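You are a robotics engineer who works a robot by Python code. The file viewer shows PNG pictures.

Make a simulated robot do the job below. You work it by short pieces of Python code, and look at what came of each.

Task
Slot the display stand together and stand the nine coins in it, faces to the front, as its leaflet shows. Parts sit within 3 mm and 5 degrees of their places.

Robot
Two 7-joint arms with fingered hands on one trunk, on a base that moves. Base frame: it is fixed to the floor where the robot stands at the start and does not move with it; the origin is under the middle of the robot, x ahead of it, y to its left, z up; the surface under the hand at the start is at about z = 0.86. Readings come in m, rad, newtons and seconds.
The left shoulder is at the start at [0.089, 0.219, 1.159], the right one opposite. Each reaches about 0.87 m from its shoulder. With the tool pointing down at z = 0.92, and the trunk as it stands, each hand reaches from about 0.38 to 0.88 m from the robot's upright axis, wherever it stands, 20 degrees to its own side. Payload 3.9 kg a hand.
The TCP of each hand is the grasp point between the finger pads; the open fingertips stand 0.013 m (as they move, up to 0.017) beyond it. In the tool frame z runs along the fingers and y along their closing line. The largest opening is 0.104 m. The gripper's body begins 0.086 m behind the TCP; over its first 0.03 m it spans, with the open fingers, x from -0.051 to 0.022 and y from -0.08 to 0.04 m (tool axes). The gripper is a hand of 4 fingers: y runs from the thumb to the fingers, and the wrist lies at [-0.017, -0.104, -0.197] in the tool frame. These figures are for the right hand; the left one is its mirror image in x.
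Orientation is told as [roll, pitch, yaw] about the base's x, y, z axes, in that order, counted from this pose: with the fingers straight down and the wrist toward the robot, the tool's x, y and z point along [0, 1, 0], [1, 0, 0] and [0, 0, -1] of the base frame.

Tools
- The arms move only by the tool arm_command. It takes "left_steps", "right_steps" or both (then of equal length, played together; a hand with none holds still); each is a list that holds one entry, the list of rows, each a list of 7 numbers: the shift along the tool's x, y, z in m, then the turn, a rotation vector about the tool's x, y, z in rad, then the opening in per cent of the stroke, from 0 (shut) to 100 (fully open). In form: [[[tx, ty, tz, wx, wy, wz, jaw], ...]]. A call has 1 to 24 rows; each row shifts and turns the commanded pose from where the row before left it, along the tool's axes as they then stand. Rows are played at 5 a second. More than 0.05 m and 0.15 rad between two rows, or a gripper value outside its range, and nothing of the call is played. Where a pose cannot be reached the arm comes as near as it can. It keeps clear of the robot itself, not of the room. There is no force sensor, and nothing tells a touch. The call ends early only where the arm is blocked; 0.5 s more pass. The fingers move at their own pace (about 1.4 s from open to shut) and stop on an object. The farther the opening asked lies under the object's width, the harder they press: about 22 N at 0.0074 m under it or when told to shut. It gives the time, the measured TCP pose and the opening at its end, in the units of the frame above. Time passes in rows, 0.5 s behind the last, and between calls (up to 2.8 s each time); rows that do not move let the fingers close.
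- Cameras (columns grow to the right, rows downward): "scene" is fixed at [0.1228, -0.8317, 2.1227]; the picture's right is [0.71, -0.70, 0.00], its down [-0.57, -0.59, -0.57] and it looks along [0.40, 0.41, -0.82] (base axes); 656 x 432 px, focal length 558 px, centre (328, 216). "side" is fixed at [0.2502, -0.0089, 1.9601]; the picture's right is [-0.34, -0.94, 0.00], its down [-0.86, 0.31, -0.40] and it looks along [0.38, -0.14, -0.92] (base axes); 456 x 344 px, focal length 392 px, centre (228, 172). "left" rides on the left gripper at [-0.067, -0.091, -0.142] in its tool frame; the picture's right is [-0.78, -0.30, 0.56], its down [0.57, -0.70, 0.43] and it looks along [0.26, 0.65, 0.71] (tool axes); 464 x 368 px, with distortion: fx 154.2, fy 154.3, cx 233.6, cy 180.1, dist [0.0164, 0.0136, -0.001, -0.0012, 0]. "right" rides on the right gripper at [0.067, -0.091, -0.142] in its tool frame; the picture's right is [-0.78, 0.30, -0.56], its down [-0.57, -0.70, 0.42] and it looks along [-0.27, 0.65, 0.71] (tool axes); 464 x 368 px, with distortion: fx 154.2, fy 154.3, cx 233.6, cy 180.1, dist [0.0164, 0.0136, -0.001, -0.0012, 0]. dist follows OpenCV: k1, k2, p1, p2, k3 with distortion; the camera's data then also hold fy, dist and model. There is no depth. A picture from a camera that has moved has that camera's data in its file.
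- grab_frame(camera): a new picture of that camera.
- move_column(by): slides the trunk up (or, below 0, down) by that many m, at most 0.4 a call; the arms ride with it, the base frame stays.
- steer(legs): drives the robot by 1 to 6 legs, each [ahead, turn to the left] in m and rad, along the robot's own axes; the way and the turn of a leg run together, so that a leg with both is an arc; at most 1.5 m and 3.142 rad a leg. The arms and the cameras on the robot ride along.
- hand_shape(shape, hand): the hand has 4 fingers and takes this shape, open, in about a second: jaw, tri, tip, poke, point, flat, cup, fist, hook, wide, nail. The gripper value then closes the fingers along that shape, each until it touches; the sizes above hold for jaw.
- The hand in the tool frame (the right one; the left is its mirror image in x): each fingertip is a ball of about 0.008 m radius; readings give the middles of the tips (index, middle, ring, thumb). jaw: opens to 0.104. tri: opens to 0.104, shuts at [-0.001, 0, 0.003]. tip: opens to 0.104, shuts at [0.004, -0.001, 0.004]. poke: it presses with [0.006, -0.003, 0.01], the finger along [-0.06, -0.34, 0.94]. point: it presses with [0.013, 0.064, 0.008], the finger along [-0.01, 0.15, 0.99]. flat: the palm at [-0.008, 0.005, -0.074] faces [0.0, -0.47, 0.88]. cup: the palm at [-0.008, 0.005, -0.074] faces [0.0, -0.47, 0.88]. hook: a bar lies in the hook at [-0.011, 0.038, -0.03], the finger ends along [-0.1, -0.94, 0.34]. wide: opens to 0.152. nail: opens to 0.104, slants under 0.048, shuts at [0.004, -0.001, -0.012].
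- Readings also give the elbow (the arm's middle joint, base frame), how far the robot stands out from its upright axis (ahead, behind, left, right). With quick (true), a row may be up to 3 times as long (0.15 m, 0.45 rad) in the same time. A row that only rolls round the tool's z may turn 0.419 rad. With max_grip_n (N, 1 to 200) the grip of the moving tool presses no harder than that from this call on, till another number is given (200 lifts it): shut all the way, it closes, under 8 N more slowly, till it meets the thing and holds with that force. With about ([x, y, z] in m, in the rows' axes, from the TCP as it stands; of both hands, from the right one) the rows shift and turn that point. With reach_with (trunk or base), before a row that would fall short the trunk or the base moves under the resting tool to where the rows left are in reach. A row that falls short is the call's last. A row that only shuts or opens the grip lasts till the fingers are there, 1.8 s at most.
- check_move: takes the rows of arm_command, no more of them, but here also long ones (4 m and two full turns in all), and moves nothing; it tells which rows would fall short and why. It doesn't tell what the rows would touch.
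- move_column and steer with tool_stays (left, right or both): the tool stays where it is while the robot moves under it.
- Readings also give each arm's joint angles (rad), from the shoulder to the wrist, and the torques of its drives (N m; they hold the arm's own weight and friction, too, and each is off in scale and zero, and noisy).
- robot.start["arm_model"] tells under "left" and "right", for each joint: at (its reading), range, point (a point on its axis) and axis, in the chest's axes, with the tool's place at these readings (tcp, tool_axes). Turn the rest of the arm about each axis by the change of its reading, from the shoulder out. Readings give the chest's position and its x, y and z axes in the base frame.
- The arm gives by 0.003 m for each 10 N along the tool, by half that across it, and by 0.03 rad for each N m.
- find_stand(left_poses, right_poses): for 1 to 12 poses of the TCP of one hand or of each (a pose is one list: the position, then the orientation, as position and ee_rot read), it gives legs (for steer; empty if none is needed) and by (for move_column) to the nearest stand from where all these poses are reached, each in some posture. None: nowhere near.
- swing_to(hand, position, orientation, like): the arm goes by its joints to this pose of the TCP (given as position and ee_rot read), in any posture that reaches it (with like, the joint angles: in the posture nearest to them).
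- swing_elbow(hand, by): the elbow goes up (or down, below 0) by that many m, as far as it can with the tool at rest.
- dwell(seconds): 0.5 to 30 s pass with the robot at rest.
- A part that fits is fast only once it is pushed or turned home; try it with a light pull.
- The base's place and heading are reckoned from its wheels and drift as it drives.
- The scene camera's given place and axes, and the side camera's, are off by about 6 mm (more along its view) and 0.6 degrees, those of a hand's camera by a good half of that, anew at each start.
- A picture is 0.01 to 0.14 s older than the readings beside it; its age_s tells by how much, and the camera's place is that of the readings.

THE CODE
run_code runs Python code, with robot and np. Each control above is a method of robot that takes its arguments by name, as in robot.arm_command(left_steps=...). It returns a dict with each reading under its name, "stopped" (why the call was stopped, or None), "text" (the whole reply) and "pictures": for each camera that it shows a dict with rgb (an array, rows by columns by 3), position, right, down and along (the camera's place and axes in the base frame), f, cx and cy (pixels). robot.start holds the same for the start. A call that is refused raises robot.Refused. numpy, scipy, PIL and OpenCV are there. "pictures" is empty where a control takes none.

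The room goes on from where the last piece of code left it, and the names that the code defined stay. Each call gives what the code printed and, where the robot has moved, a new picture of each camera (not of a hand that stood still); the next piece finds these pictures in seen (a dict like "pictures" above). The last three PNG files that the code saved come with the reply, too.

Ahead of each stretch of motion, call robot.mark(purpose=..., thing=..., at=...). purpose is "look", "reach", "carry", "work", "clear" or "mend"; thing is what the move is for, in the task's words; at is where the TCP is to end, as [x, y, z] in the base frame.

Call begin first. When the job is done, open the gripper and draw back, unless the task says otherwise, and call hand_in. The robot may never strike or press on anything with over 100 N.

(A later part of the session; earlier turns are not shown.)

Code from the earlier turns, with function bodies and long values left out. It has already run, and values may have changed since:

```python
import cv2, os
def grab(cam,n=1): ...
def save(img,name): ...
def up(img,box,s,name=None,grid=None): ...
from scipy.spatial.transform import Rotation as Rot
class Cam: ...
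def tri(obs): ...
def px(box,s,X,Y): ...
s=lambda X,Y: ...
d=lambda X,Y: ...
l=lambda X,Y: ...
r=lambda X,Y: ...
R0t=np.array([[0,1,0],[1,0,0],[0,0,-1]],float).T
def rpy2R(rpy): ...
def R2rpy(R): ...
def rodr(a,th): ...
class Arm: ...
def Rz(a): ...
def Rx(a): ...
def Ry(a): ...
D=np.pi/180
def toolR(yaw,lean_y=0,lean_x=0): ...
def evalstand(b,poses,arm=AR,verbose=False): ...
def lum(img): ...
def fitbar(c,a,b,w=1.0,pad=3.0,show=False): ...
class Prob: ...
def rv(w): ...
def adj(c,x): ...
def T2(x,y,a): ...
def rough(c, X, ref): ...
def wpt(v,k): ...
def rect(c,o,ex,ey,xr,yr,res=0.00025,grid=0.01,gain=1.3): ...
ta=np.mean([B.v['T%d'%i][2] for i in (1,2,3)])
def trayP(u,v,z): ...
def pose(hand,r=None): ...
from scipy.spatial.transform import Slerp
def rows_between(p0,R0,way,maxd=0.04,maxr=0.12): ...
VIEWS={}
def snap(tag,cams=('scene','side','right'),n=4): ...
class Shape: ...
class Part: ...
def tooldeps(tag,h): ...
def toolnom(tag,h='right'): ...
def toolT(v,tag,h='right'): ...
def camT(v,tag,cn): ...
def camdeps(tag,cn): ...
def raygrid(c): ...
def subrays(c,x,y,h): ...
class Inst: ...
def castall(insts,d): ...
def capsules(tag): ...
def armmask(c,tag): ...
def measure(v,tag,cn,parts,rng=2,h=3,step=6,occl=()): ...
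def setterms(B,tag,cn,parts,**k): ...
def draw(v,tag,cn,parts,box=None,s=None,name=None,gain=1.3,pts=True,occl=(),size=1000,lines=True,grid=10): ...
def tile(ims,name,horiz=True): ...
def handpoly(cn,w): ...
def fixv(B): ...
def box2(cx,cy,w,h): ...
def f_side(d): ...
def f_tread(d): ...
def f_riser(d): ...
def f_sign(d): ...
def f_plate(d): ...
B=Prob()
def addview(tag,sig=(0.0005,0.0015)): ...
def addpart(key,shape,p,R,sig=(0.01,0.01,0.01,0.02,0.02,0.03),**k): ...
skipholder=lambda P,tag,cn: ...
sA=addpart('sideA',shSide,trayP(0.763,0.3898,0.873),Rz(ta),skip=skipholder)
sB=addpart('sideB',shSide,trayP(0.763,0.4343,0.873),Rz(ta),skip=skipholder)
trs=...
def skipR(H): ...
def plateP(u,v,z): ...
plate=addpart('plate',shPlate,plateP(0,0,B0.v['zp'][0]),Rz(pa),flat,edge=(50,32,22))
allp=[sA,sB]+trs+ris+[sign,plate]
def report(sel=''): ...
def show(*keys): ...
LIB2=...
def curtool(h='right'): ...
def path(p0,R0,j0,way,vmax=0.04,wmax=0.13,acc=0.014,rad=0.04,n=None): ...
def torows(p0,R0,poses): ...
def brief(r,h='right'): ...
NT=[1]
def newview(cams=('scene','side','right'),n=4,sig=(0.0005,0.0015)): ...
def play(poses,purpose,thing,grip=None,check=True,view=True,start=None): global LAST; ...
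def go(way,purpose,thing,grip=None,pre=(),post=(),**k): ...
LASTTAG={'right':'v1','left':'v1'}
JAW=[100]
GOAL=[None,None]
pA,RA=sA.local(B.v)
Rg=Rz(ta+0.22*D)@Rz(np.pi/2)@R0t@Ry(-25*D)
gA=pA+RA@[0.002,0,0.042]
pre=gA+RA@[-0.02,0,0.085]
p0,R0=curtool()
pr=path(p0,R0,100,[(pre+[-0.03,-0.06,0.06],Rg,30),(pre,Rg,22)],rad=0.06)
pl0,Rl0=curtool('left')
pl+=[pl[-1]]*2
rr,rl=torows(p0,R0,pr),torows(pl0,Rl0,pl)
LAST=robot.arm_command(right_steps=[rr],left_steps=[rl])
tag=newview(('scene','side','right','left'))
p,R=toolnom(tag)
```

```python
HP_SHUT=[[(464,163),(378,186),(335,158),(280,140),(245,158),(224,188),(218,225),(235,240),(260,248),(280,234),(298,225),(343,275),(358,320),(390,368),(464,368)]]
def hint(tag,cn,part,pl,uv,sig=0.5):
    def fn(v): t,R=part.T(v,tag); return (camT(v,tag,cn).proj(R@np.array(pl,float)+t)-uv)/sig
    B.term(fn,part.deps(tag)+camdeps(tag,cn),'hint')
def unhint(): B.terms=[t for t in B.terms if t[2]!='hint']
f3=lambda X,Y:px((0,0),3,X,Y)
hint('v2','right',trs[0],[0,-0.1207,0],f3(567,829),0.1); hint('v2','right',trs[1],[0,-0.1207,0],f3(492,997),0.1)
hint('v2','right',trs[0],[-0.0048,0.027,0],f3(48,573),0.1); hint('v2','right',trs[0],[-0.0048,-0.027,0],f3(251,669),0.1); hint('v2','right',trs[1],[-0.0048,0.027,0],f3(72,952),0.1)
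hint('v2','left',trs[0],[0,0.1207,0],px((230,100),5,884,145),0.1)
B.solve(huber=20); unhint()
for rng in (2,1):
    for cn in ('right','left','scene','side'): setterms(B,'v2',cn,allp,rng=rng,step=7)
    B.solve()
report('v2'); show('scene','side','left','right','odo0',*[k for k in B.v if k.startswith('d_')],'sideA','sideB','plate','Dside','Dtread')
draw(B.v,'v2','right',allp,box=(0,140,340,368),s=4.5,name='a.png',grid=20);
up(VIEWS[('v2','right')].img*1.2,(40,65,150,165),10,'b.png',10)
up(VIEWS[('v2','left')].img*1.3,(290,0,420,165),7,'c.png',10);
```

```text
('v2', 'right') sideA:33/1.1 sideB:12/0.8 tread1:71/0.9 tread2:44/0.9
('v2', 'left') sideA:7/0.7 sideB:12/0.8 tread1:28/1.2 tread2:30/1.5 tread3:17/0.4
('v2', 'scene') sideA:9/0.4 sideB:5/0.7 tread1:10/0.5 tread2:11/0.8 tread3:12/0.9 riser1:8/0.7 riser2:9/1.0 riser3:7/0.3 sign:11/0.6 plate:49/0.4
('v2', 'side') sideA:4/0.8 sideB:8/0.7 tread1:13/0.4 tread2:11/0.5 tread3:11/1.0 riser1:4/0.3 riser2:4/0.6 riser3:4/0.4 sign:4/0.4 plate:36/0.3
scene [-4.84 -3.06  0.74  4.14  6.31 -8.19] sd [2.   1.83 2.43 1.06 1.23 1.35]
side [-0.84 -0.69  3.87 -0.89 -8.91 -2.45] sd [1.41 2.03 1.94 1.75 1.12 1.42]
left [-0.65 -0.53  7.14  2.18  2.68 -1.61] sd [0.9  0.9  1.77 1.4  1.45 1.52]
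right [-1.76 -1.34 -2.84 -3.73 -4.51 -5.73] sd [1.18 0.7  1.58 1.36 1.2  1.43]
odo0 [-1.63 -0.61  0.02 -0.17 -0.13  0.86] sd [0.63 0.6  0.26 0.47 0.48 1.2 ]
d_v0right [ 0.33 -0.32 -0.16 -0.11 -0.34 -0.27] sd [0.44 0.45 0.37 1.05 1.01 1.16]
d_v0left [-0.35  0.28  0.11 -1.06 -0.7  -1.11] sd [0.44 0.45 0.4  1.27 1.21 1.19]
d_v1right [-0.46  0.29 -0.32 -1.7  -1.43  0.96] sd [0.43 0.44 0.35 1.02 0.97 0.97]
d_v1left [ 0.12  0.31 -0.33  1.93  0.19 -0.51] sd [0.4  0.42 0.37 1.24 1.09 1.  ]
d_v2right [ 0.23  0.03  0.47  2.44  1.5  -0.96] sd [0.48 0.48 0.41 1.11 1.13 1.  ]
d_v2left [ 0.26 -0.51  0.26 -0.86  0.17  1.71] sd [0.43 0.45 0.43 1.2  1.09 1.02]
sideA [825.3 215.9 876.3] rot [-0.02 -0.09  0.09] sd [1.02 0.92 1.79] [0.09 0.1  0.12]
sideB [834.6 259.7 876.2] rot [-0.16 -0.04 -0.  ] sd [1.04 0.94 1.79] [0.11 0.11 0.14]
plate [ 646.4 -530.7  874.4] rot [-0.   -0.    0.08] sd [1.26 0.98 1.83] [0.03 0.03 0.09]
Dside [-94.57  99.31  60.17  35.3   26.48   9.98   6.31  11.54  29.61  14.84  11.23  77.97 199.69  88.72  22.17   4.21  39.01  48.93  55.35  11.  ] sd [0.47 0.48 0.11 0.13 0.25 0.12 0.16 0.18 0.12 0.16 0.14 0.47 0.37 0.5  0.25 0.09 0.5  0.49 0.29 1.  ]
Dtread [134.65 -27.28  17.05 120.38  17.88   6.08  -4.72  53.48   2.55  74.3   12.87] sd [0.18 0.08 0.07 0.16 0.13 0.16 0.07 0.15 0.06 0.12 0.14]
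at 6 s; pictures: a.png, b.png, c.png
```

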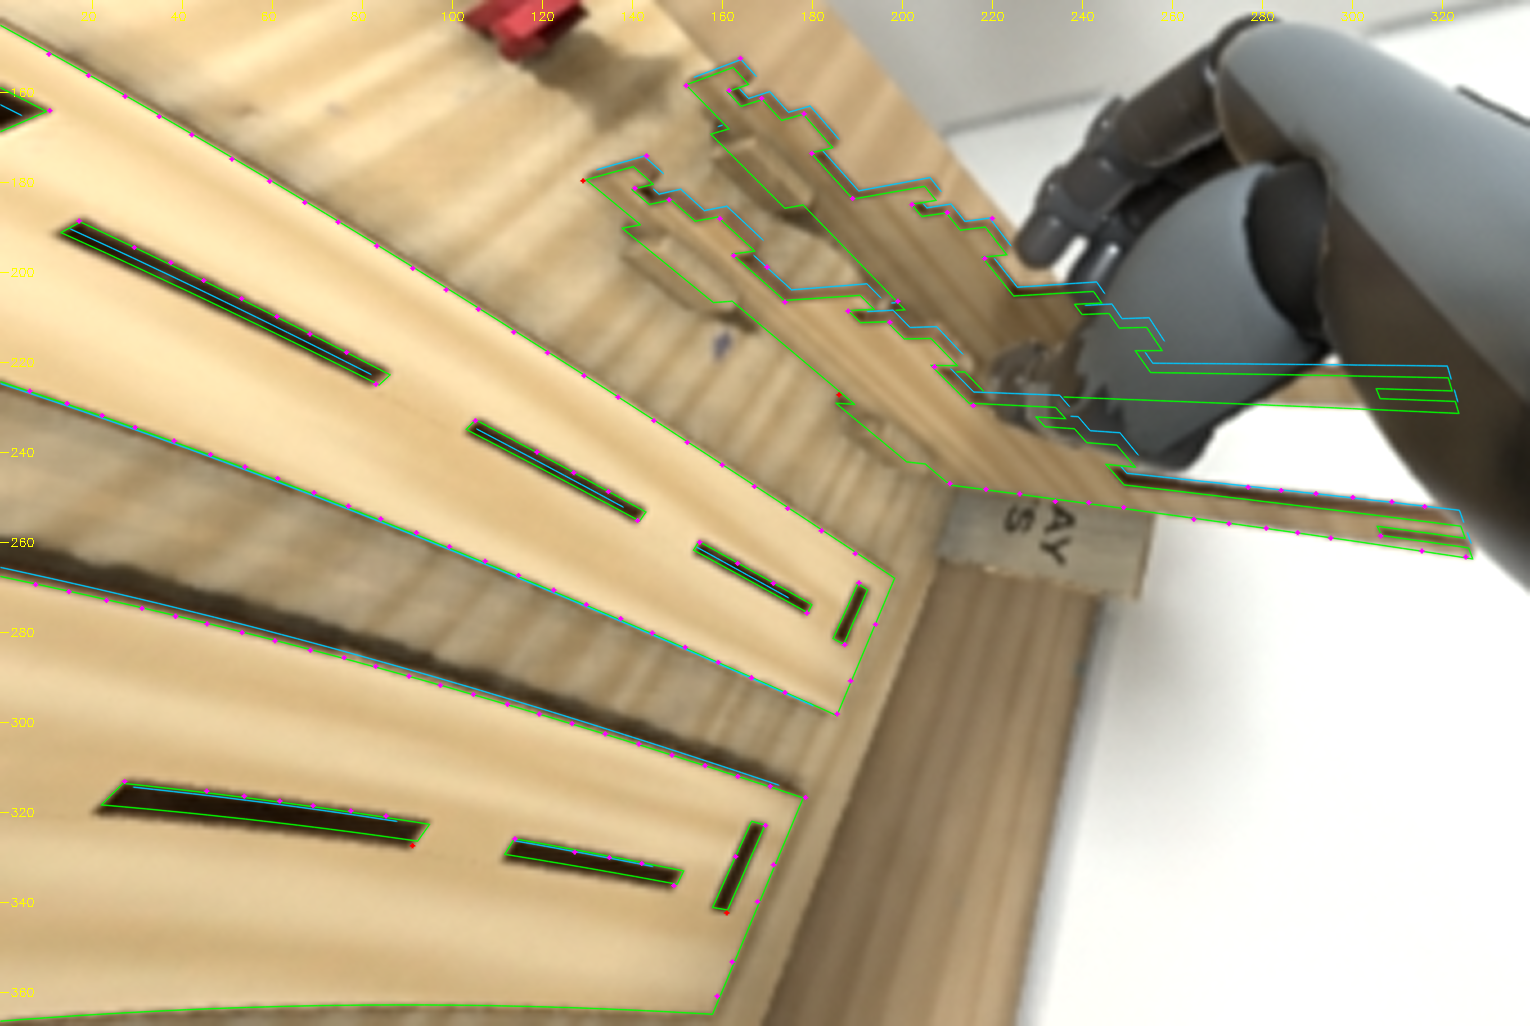

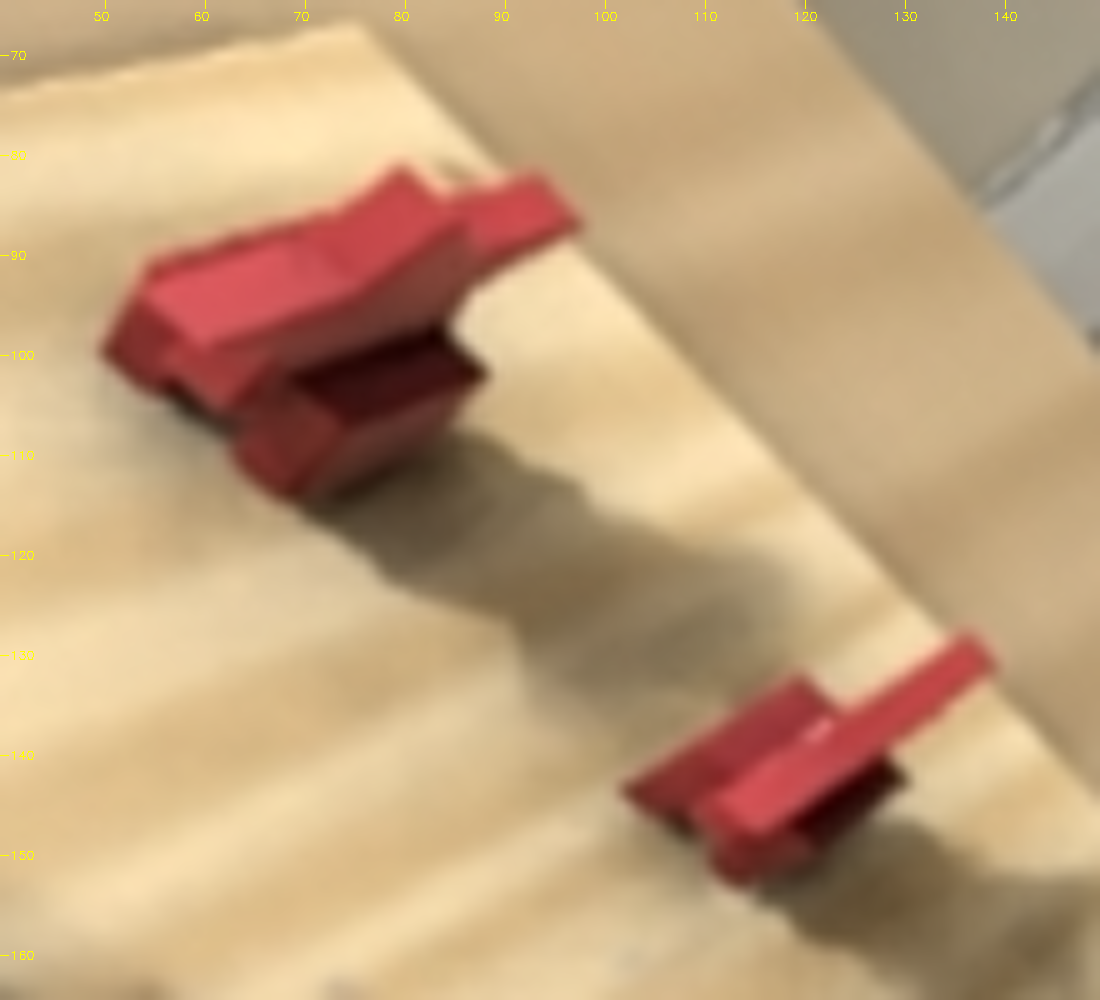

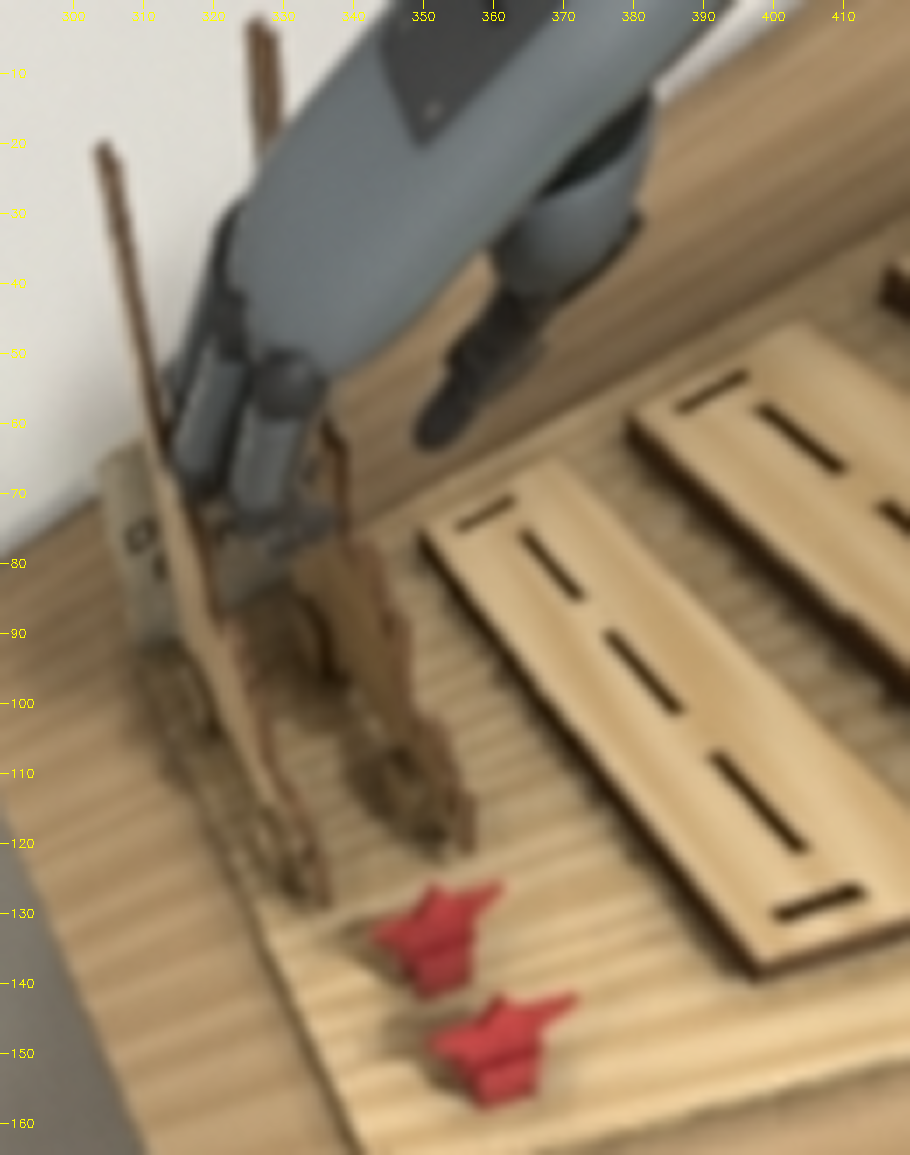

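```python
tp,tR=toolT(B.v,'v2'); cl=camT(B.v,'v2','left'); cs=camT(B.v,'v2','scene'); cr=camT(B.v,'v2','right')
ims=[rect(cl,tp+tR@[x,0,0],tR[:,1],-tR[:,2],(-0.1,0.08),(-0.03,0.13),0.00025,gain=1.8) for x in (0.008,-0.011)]
tile(ims,'a.png')
ims=[rect(cr,tp+tR@[x,0,0],-tR[:,1],-tR[:,2],(-0.08,0.08),(-0.03,0.13),0.00025,gain=1.8) for x in (0.008,)]+[rect(cs,tp+tR@[x,0,0],-tR[:,1],-tR[:,2],(-0.08,0.08),(-0.03,0.13),0.00025,gain=1.8) for x in (0.008,)]
tile(ims,'b.png')
print(tR.T@(cl.t-tp))
ft=np.array(LAST['right_fingertips'])
im=up(cl.img*1.8,(300,20,390,100),12); im2=up(cr.img*1.8,(205,135,300,250),9)
for f in ft:
    for c,I,b,s_ in ((cl,im,(300,20),12),(cr,im2,(205,135),9)):
        X=tp+tR@f; u=(c.proj(X)-b+0.5)*s_; cv2.circle(I,(int(u[0]),int(u[1])),int(0.008*c.f/((X-c.t)@c.R[:,2])*s_),(0,255,0),1)
tile([im,im2],'c.png')
```

```text
[ 0.2582  0.1167 -0.4371]
at 6 s; pictures: a.png, b.png, c.png
```

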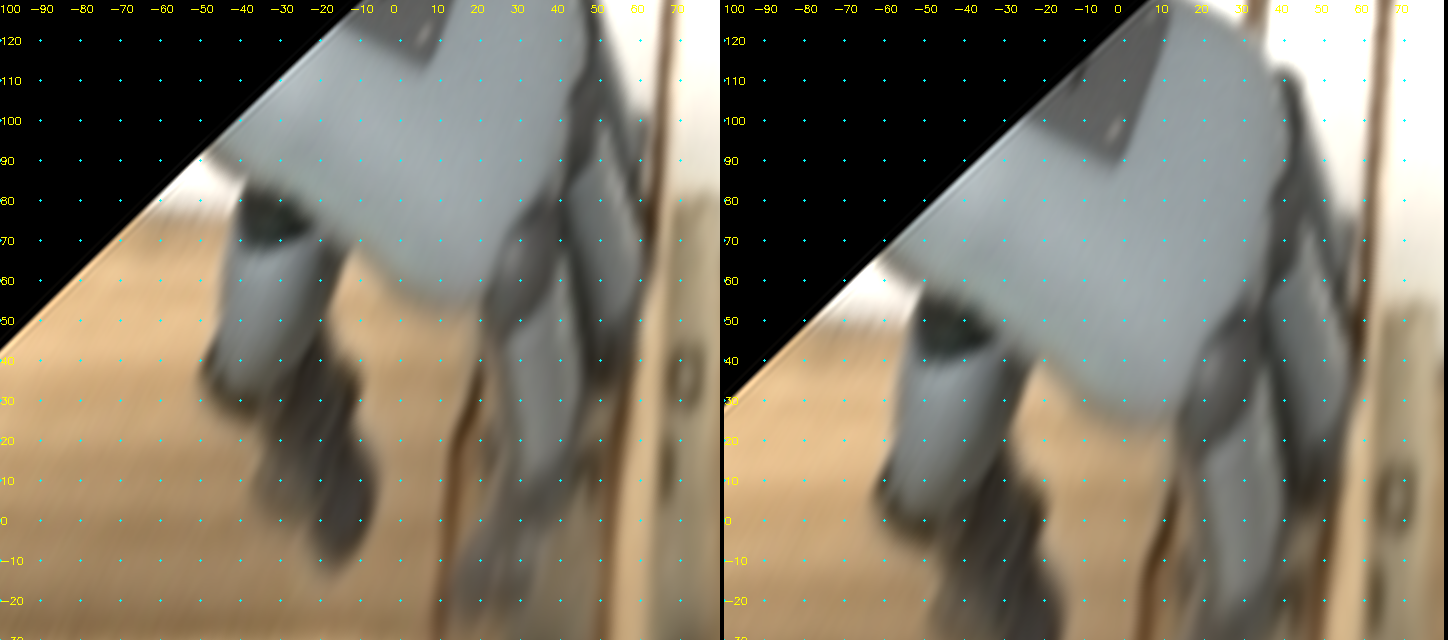

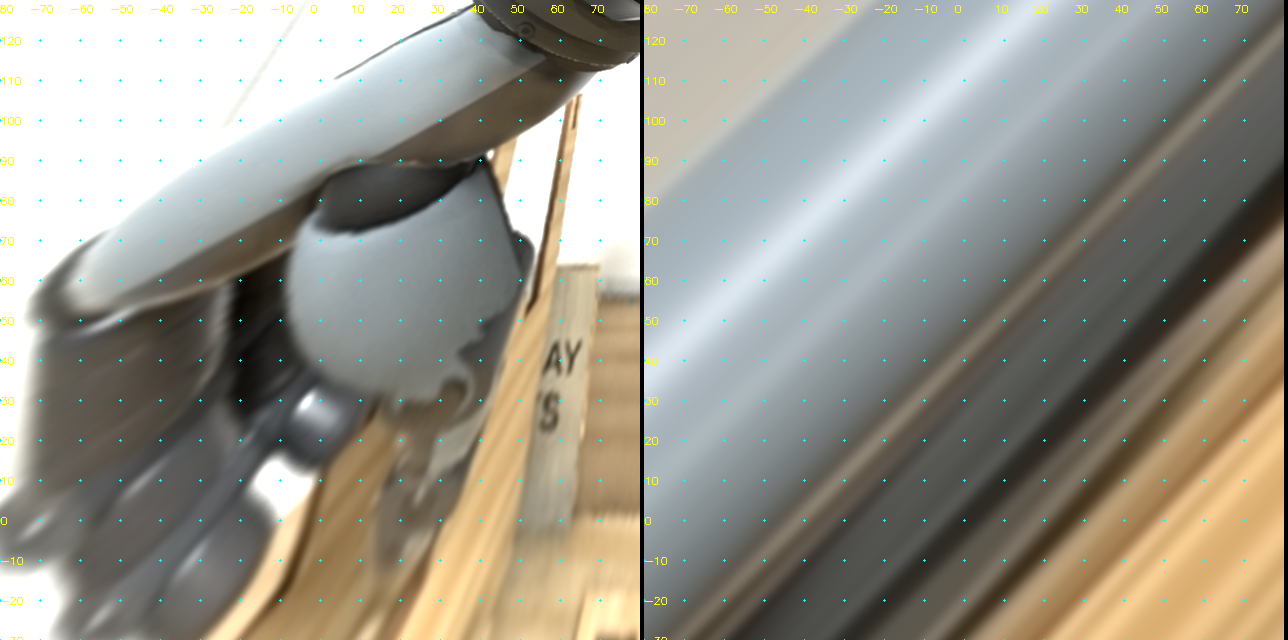

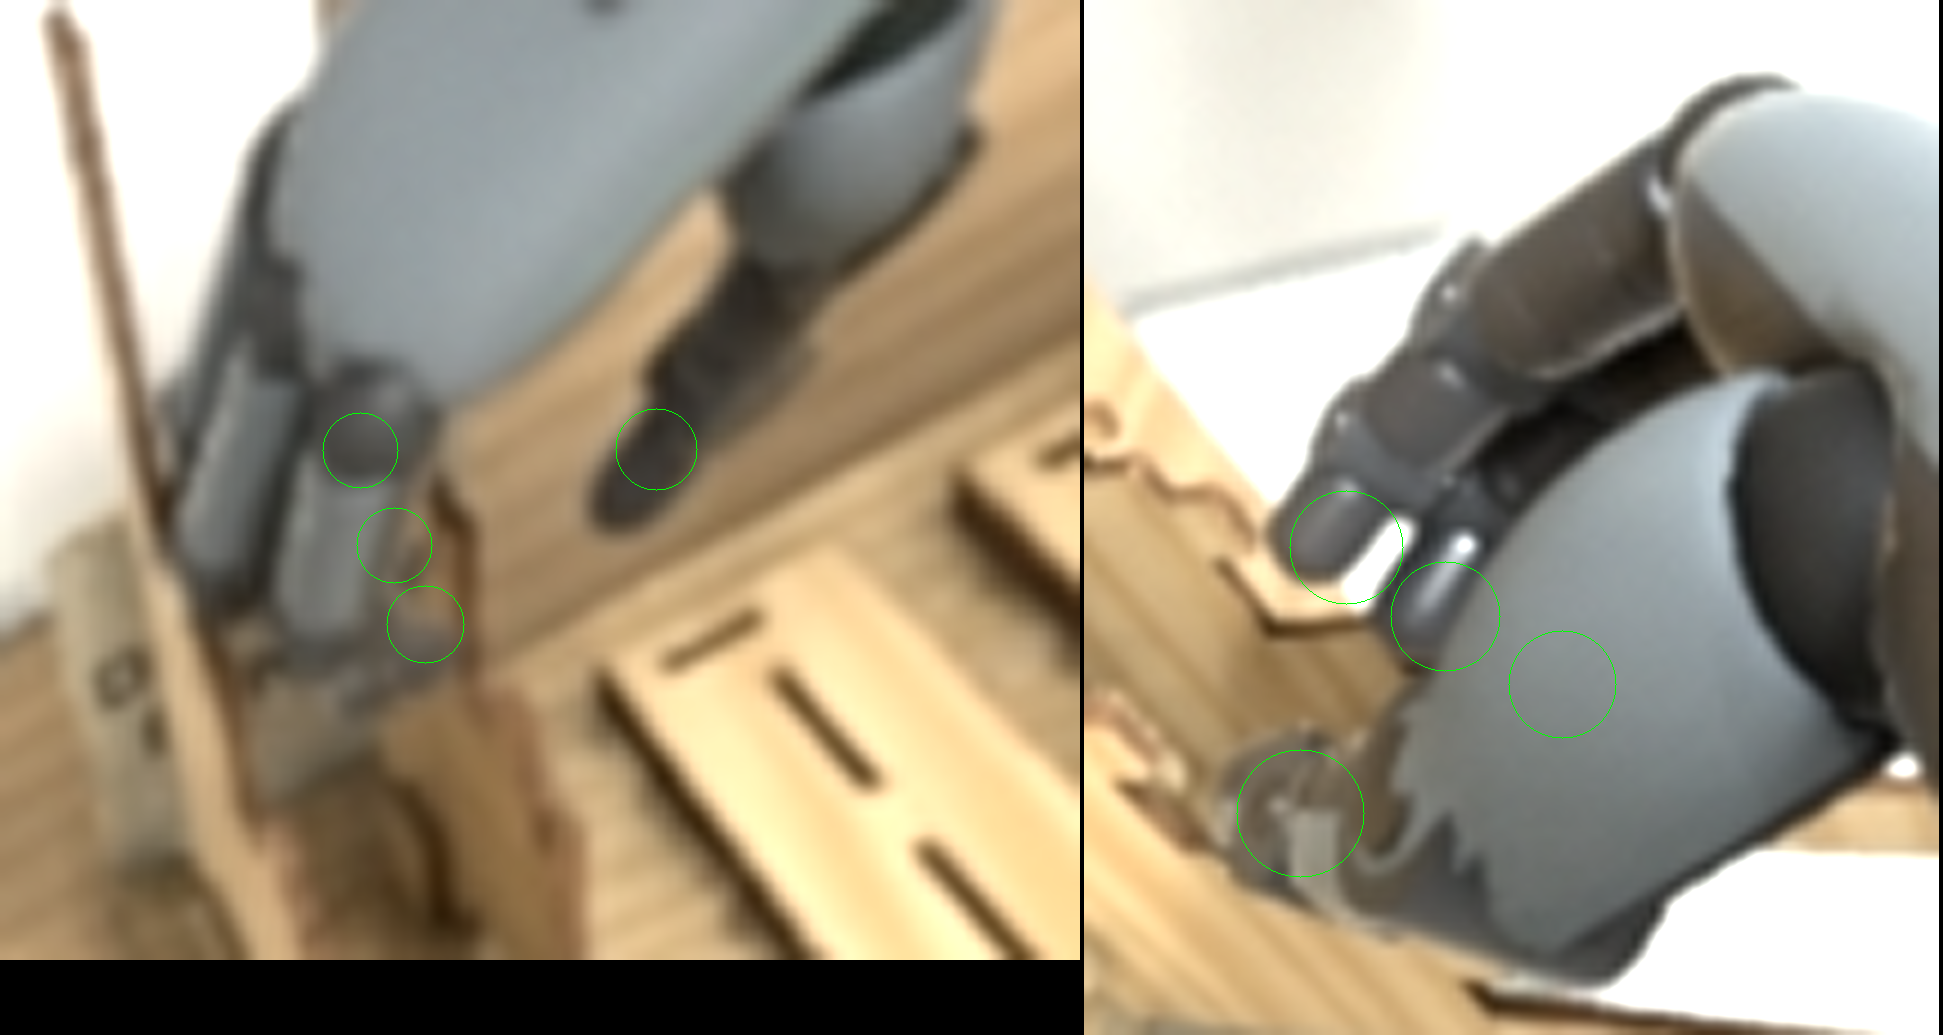

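```python
pA,RA=sA.local(B.v)
Rg=RA@Rz(np.pi/2)@R0t@Ry(-25*D)
gA=pA+RA@[-0.002,0,0.046]
tag=go([(gA+RA@[-0.004,0,0.035],Rg,17),(gA,Rg,17)],'reach','first side panel',post=[(gA,Rg,0)],vmax=0.025,acc=0.009)
draw(B.v,tag,'right',allp,box=(60,100,400,368),s=4,name='a.png',grid=20);
snap(tag,('left',)); addview(tag)
up(VIEWS[(tag,'left')].img*1.5,(290,0,420,165),7,'c.png',10);
```

```text
t 7.9 stopped None pos [0.8249, 0.2139, 0.9231] rpy [-25.3  -0.5  78.3] w 0.0008 
 q [1.283, 0.333, -1.105, 1.166, 0.983, -0.873, -0.237] elbow [0.5193, -0.1562, 1.0906] chest z 1.1478 
 tau [17.68, 1.15, 7.95, 2.8, -0.55, 0.64, 0.15] 
 tips [[0.007, 0.0046, 0.0031], [-0.0112, 0.0052, 0.0043], [-0.0299, 0.0039, 0.0018], [0.0008, -0.0112, 0.003]]
["right joints allow a turn about the tool's z of: [1.745, -0.524]"]
v3 7 rows; off goal mm [ 0.09 -0.91  2.88] deg [ 0.5  -0.2   0.48]
at 8 s; pictures: scene, right, side, a.png, c.png
```

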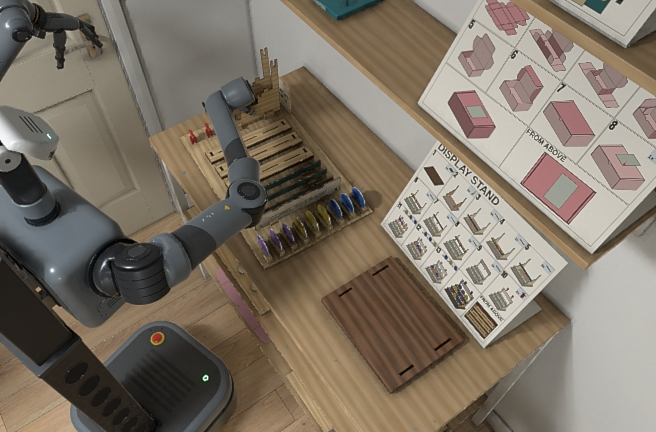

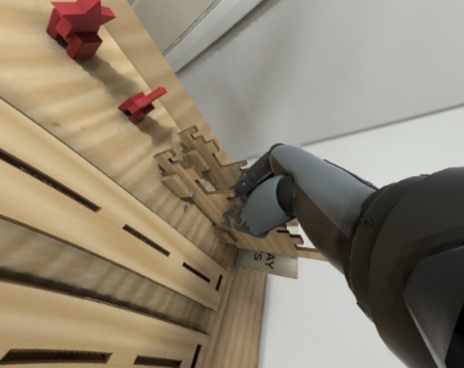

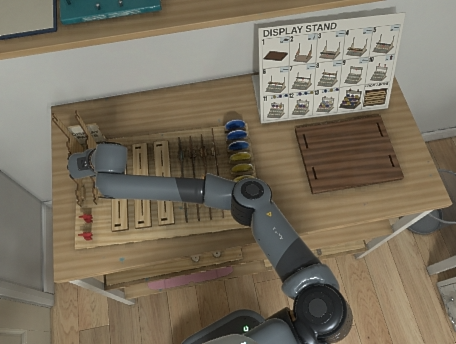

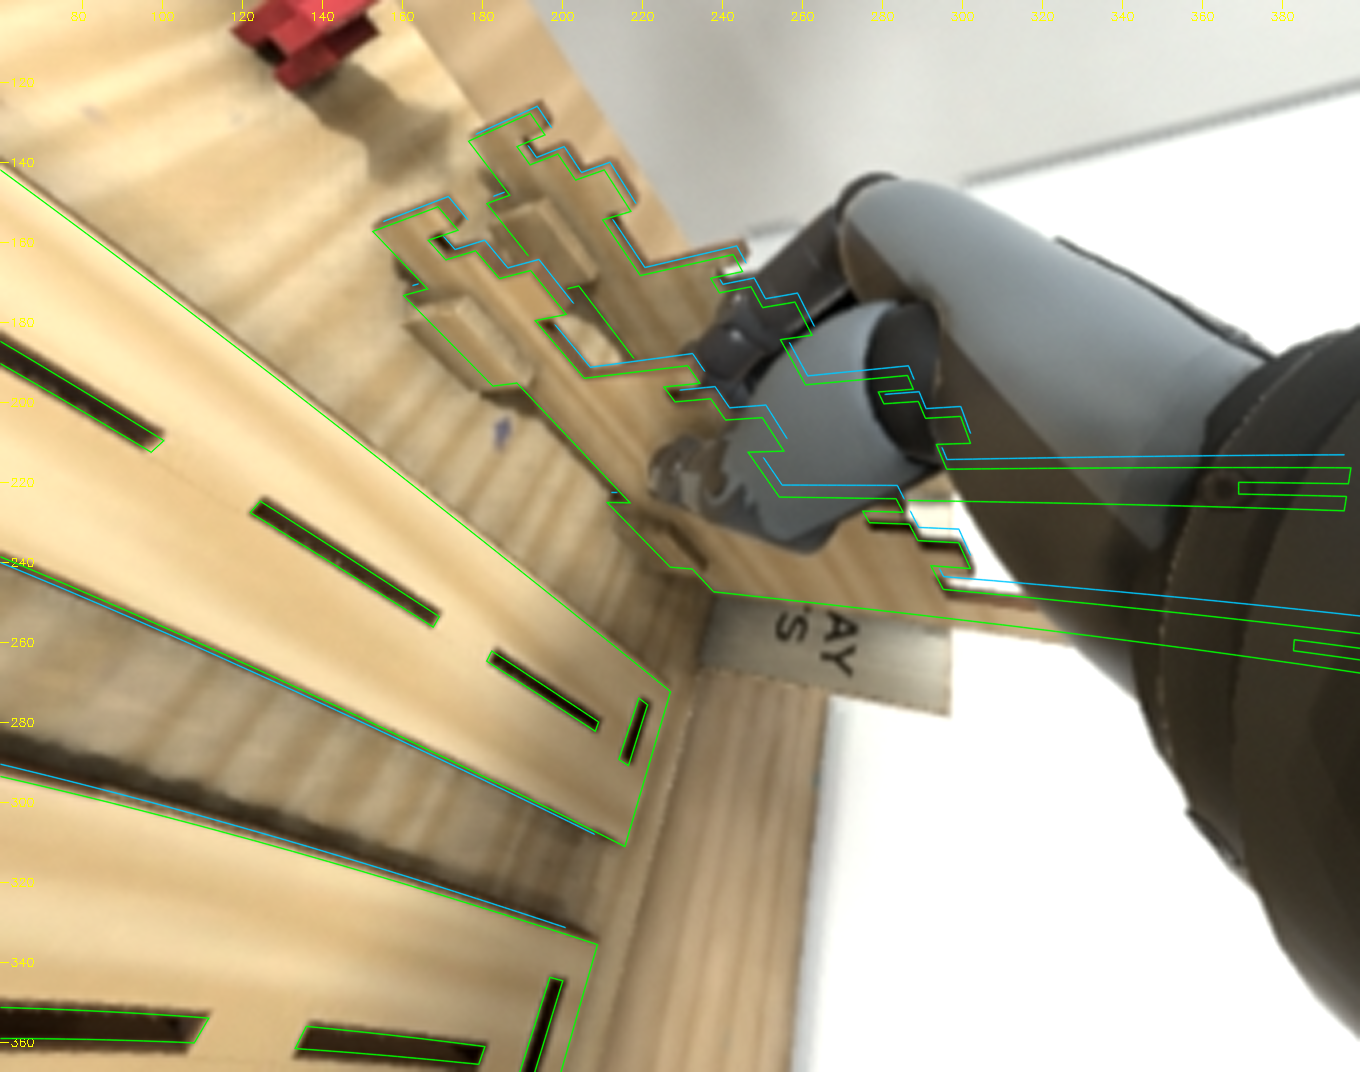

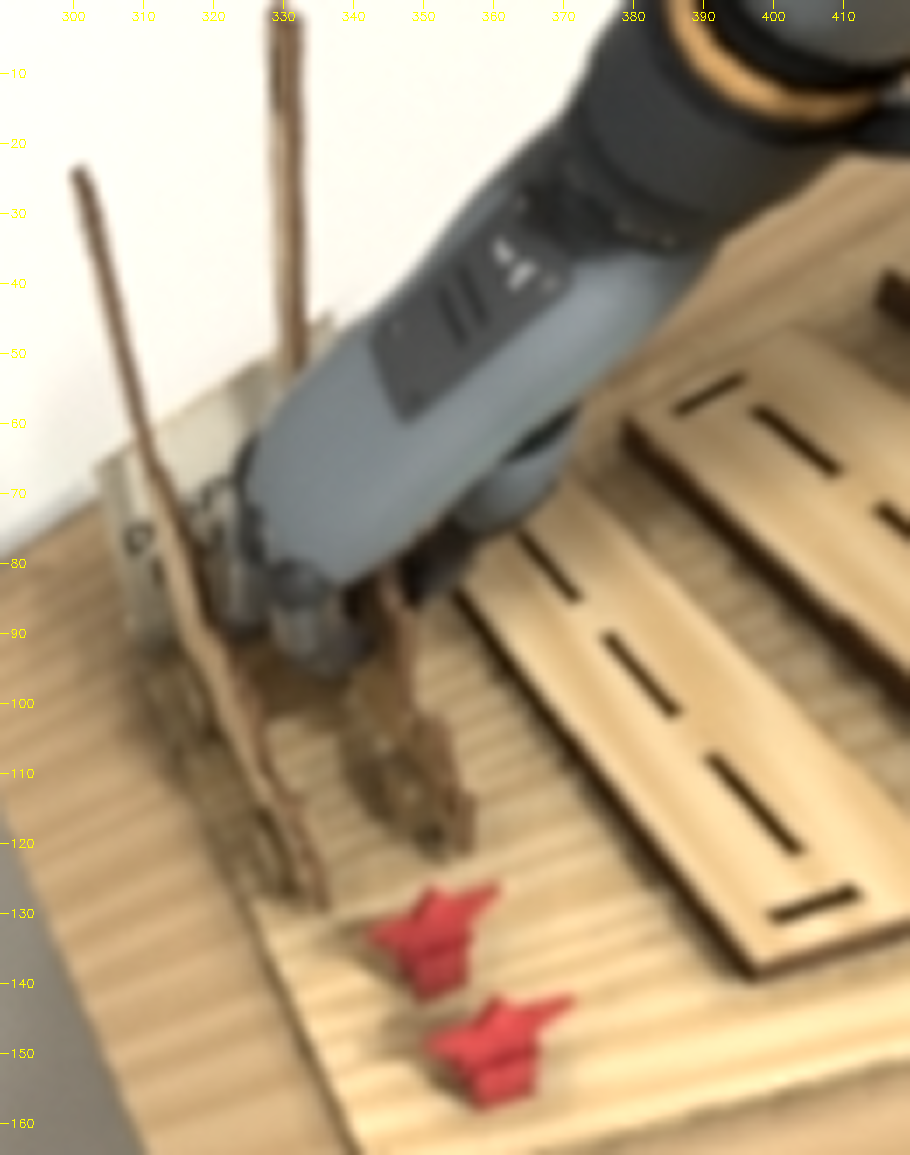

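```python
def clone(part,key,held=False,tag=None,sig=(0.01,0.01,0.01,0.05,0.05,0.05),skip='same'):
    p,R=part.T(B.v,tag)
    if held: tp,tR=toolT(B.v,tag); p,R=tR.T@(p-tp),tR.T@R
    return addpart(key,part.shape,p,R,sig,held=held,edge=part.edge,skip=part.skip if skip=='same' else skip)
sA3=clone(sA,'sideA3'); sB3=clone(sB,'sideB3')
HP_SHUT=[[(464,163),(378,186),(335,158),(280,140),(245,165),(228,188),(219,222),(235,234),(262,241),(280,228),(298,220),(343,280),(358,320),(390,368),(464,368)]]
VIEWS[('v3','left')].masks=[[(322,60),(375,15),(380,0),(420,0),(420,25),(375,75),(350,90),(325,100)]]
for rng in (3,2,1):
    for cn in ('right','left','scene','side'): setterms(B,'v3',cn,[sA3,sB3]+trs,rng=rng,step=6)
    B.solve(huber=3 if rng==3 else 1.5)
report('v3'); show('right','d_v3right','sideA','sideA3','sideB','sideB3')
tp,tR=toolT(B.v,'v3'); p,R=sA3.T(B.v,'v3'); print('tcp in side',R.T@(tp-p)*1000,'side normal in tool',tR.T@R[:,1])
p,R=sB3.T(B.v,'v3'); print('tcp in B',R.T@(tp-p)*1000)
print((tp-gA)*1000)
tile([draw(B.v,'v3','scene',[sA3,sB3],s=10),draw(B.v,'v3','left',[sA3,sB3],s=7)],'a.png')
```

```text
('v3', 'right') sideA3:31/0.6 sideB3:14/0.9 tread1:120/1.0 tread2:65/0.8
('v3', 'left') sideA3:11/0.8 sideB3:13/0.3 tread1:27/0.9 tread2:37/1.5 tread3:20/0.9
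('v3', 'scene') sideA3:9/1.1 sideB3:9/0.4 tread1:11/0.8 tread2:16/0.6 tread3:18/1.1
('v3', 'side') sideA3:6/0.2 sideB3:8/0.5 tread1:13/0.6 tread2:15/0.7 tread3:14/0.8
right [-1.88 -0.64 -2.98 -2.88 -4.76 -4.4 ] sd [1.13 0.62 1.5  1.24 1.03 1.25]
d_v3right [-0.08 -0.12  0.73 -0.12  0.39 -0.37] sd [0.35 0.35 0.34 1.01 0.92 0.86]
sideA [824.9 215.8 876.9] rot [ 0.1  -0.06  0.12] sd [0.91 0.82 1.7 ] [0.09 0.09 0.11]
sideA3 [824.7 215.2 876.7] rot [1.91 0.12 0.07] sd [0.92 0.83 1.7 ] [0.09 0.11 0.11]
sideB [834.2 259.4 876.8] rot [-0.07 -0.02  0.  ] sd [0.93 0.85 1.7 ] [0.11 0.1  0.13]
sideB3 [834.2 259.4 876.8] rot [-1.99  0.11  0.2 ] sd [0.94 0.85 1.71] [0.12 0.12 0.16]
tcp in side [-0.9378  1.498  47.7669] side normal in tool [-0.017   0.9997 -0.0186]
tcp in B [ -1.024  -47.0565  46.0019]
[ 0.4425 -1.0957  2.2493]
at 8 s; pictures: a.png
```

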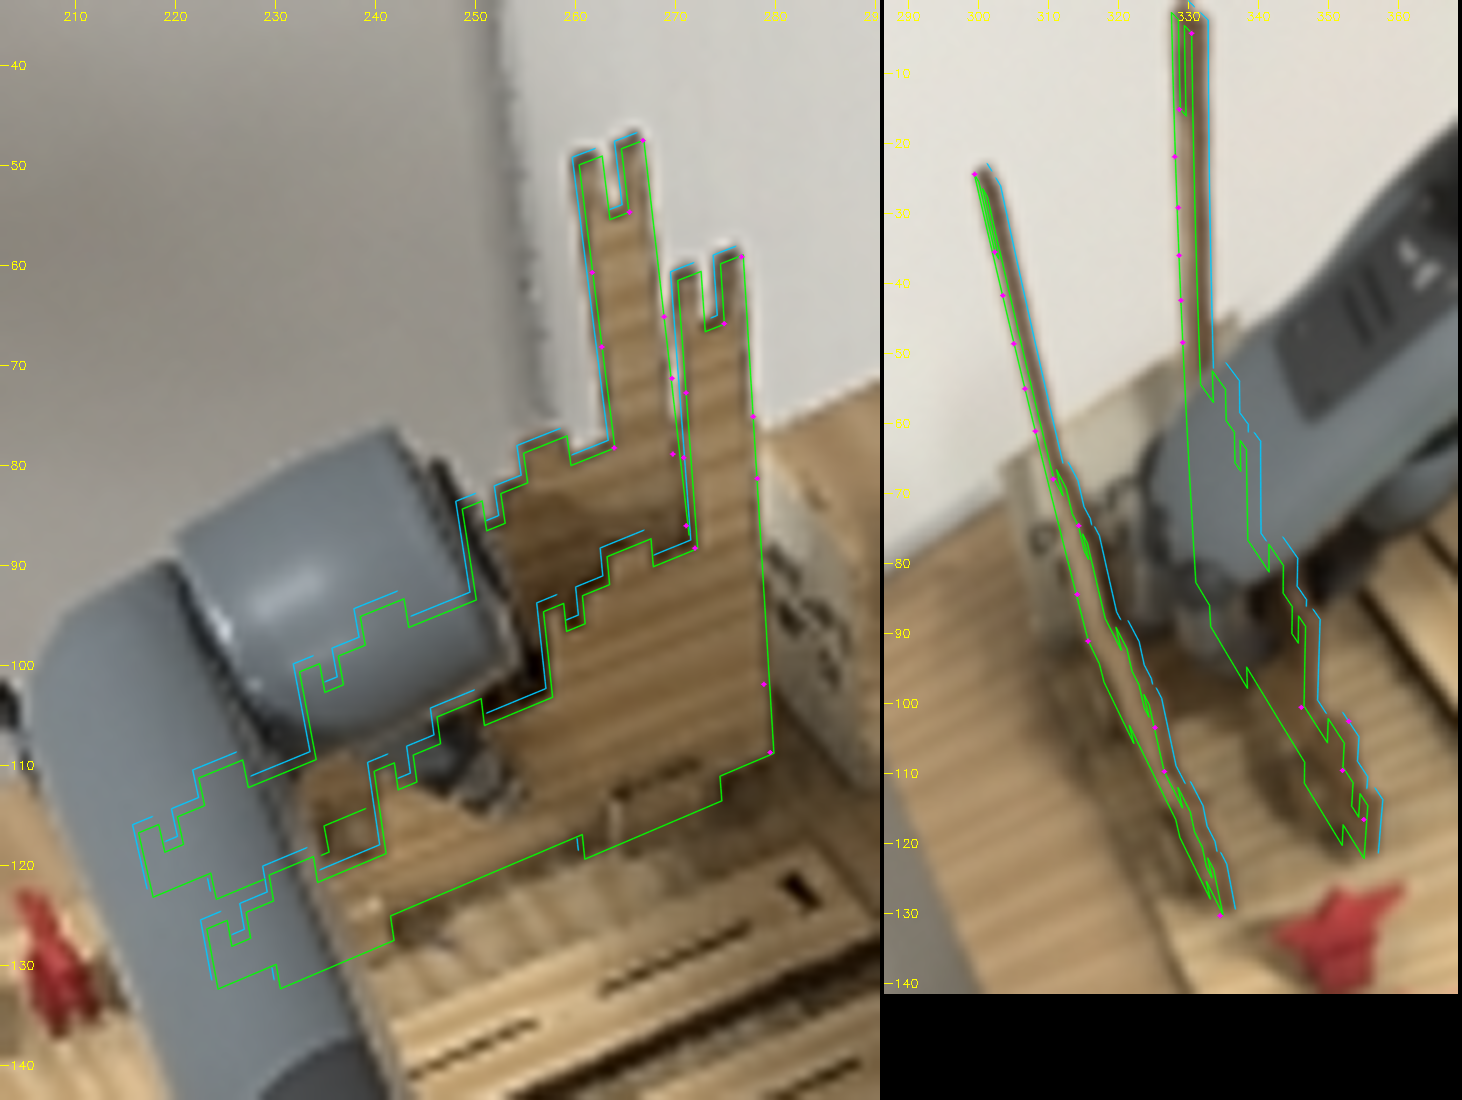

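```python
hA=clone(sA3,'holdA',held=True,tag='v3',sig=(0.004,0.004,0.004,0.06,0.06,0.06),skip=None)
def tool_for(part,p,R):
    hp,hR=part.local(B.v); tR=R@hR.T; return p-tR@hp,tR
def standT(): return plate.local(B.v)
pP,RP=standT(); hs=B.v['Dplate'][3]
tp,tR=curtool()
g,Rg=tool_for(hA,pP+RP@[0,-hs,0.025],RP)
way=[(tp+[0,0,0.045],tR,0),(tp+[-0.03,-0.05,0.11],tR,0),(g+[0,0.04,0.07],Rg,0),(g,Rg,0)]
ps=path(tp,tR,0,way,vmax=0.048,acc=0.012,rad=[0.02,0.05,0.05,0]); print(len(ps),g,R2rpy(Rg)/D)
print(np.array([p for p,_,_ in ps]))
```

```text
25 [ 0.6244 -0.647   0.947 ] [-25.1773   1.3703  80.6186]
[[ 0.8237  0.2153  0.9327]
 [ 0.8237  0.2152  0.9527]
 [ 0.8185  0.2066  0.9805]
 [ 0.8039  0.1815  1.0119]
 [ 0.7904  0.1464  1.0312]
 [ 0.7799  0.1021  1.0331]
 [ 0.7699  0.0563  1.0321]
 [ 0.7598  0.0105  1.031 ]
 [ 0.7498 -0.0353  1.03  ]
 [ 0.7397 -0.0811  1.0289]
 [ 0.7297 -0.1269  1.0279]
 [ 0.7196 -0.1727  1.0269]
 [ 0.7096 -0.2185  1.0258]
 [ 0.6995 -0.2643  1.0248]
 [ 0.6895 -0.3101  1.0237]
 [ 0.6795 -0.3559  1.0227]
 [ 0.6694 -0.4018  1.0217]
 [ 0.6594 -0.4476  1.0206]
 [ 0.6493 -0.4934  1.0196]
 [ 0.6393 -0.5392  1.0185]
 [ 0.6297 -0.584   1.0158]
 [ 0.6249 -0.6162  0.9969]
 [ 0.6244 -0.6331  0.9714]
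 [ 0.6244 -0.643   0.9541]
 [ 0.6244 -0.647   0.947 ]]
at 8 s; pictures: none, as the robot has not moved
```

```python
way=[(tp+[0,0,0.06],tR,0),(tp+[-0.025,-0.05,0.105],tR,0),(g+[0,0.04,0.065],Rg,0),(g,Rg,0)]
ps=path(tp,tR,0,way,vmax=0.0495,acc=0.015,rad=[0.025,0.05,0.05,0]); print(len(ps))
tag=play(ps,'carry','first side panel')
draw(B.v,tag,'right',[hA,plate],box=(0,0,464,368),s=3,name='a.png',grid=20);
tile([draw(B.v,tag,'scene',[hA,plate],size=800),draw(B.v,tag,'side',[hA,plate],size=800)],'b.png')
```

```text
24
t 13.2 stopped None pos [0.6215, -0.6445, 0.951] rpy [-25.1   1.8  80.4] w 0.0001 
 q [0.728, 1.826, -1.183, 0.834, 2.826, -1.435, -2.318] elbow [0.3163, -0.4717, 1.2121] chest z 1.1475 
 tau [6.15, 11.72, 6.8, -5.08, 0.1, -0.06, 0.09] 
 tips [[0.0069, 0.0074, 0.0044], [-0.011, 0.0049, 0.0041], [-0.0293, 0.0009, -0.0013], [0.0002, -0.0102, 0.0034]]
["right joints allow a turn about the tool's z of: [0.0, -1.222]"]
v4 24 rows; off goal mm [-4.09  3.68  5.23] deg [-0.35  0.32 -0.38]
at 13 s; pictures: scene, right, side, a.png, b.png
```

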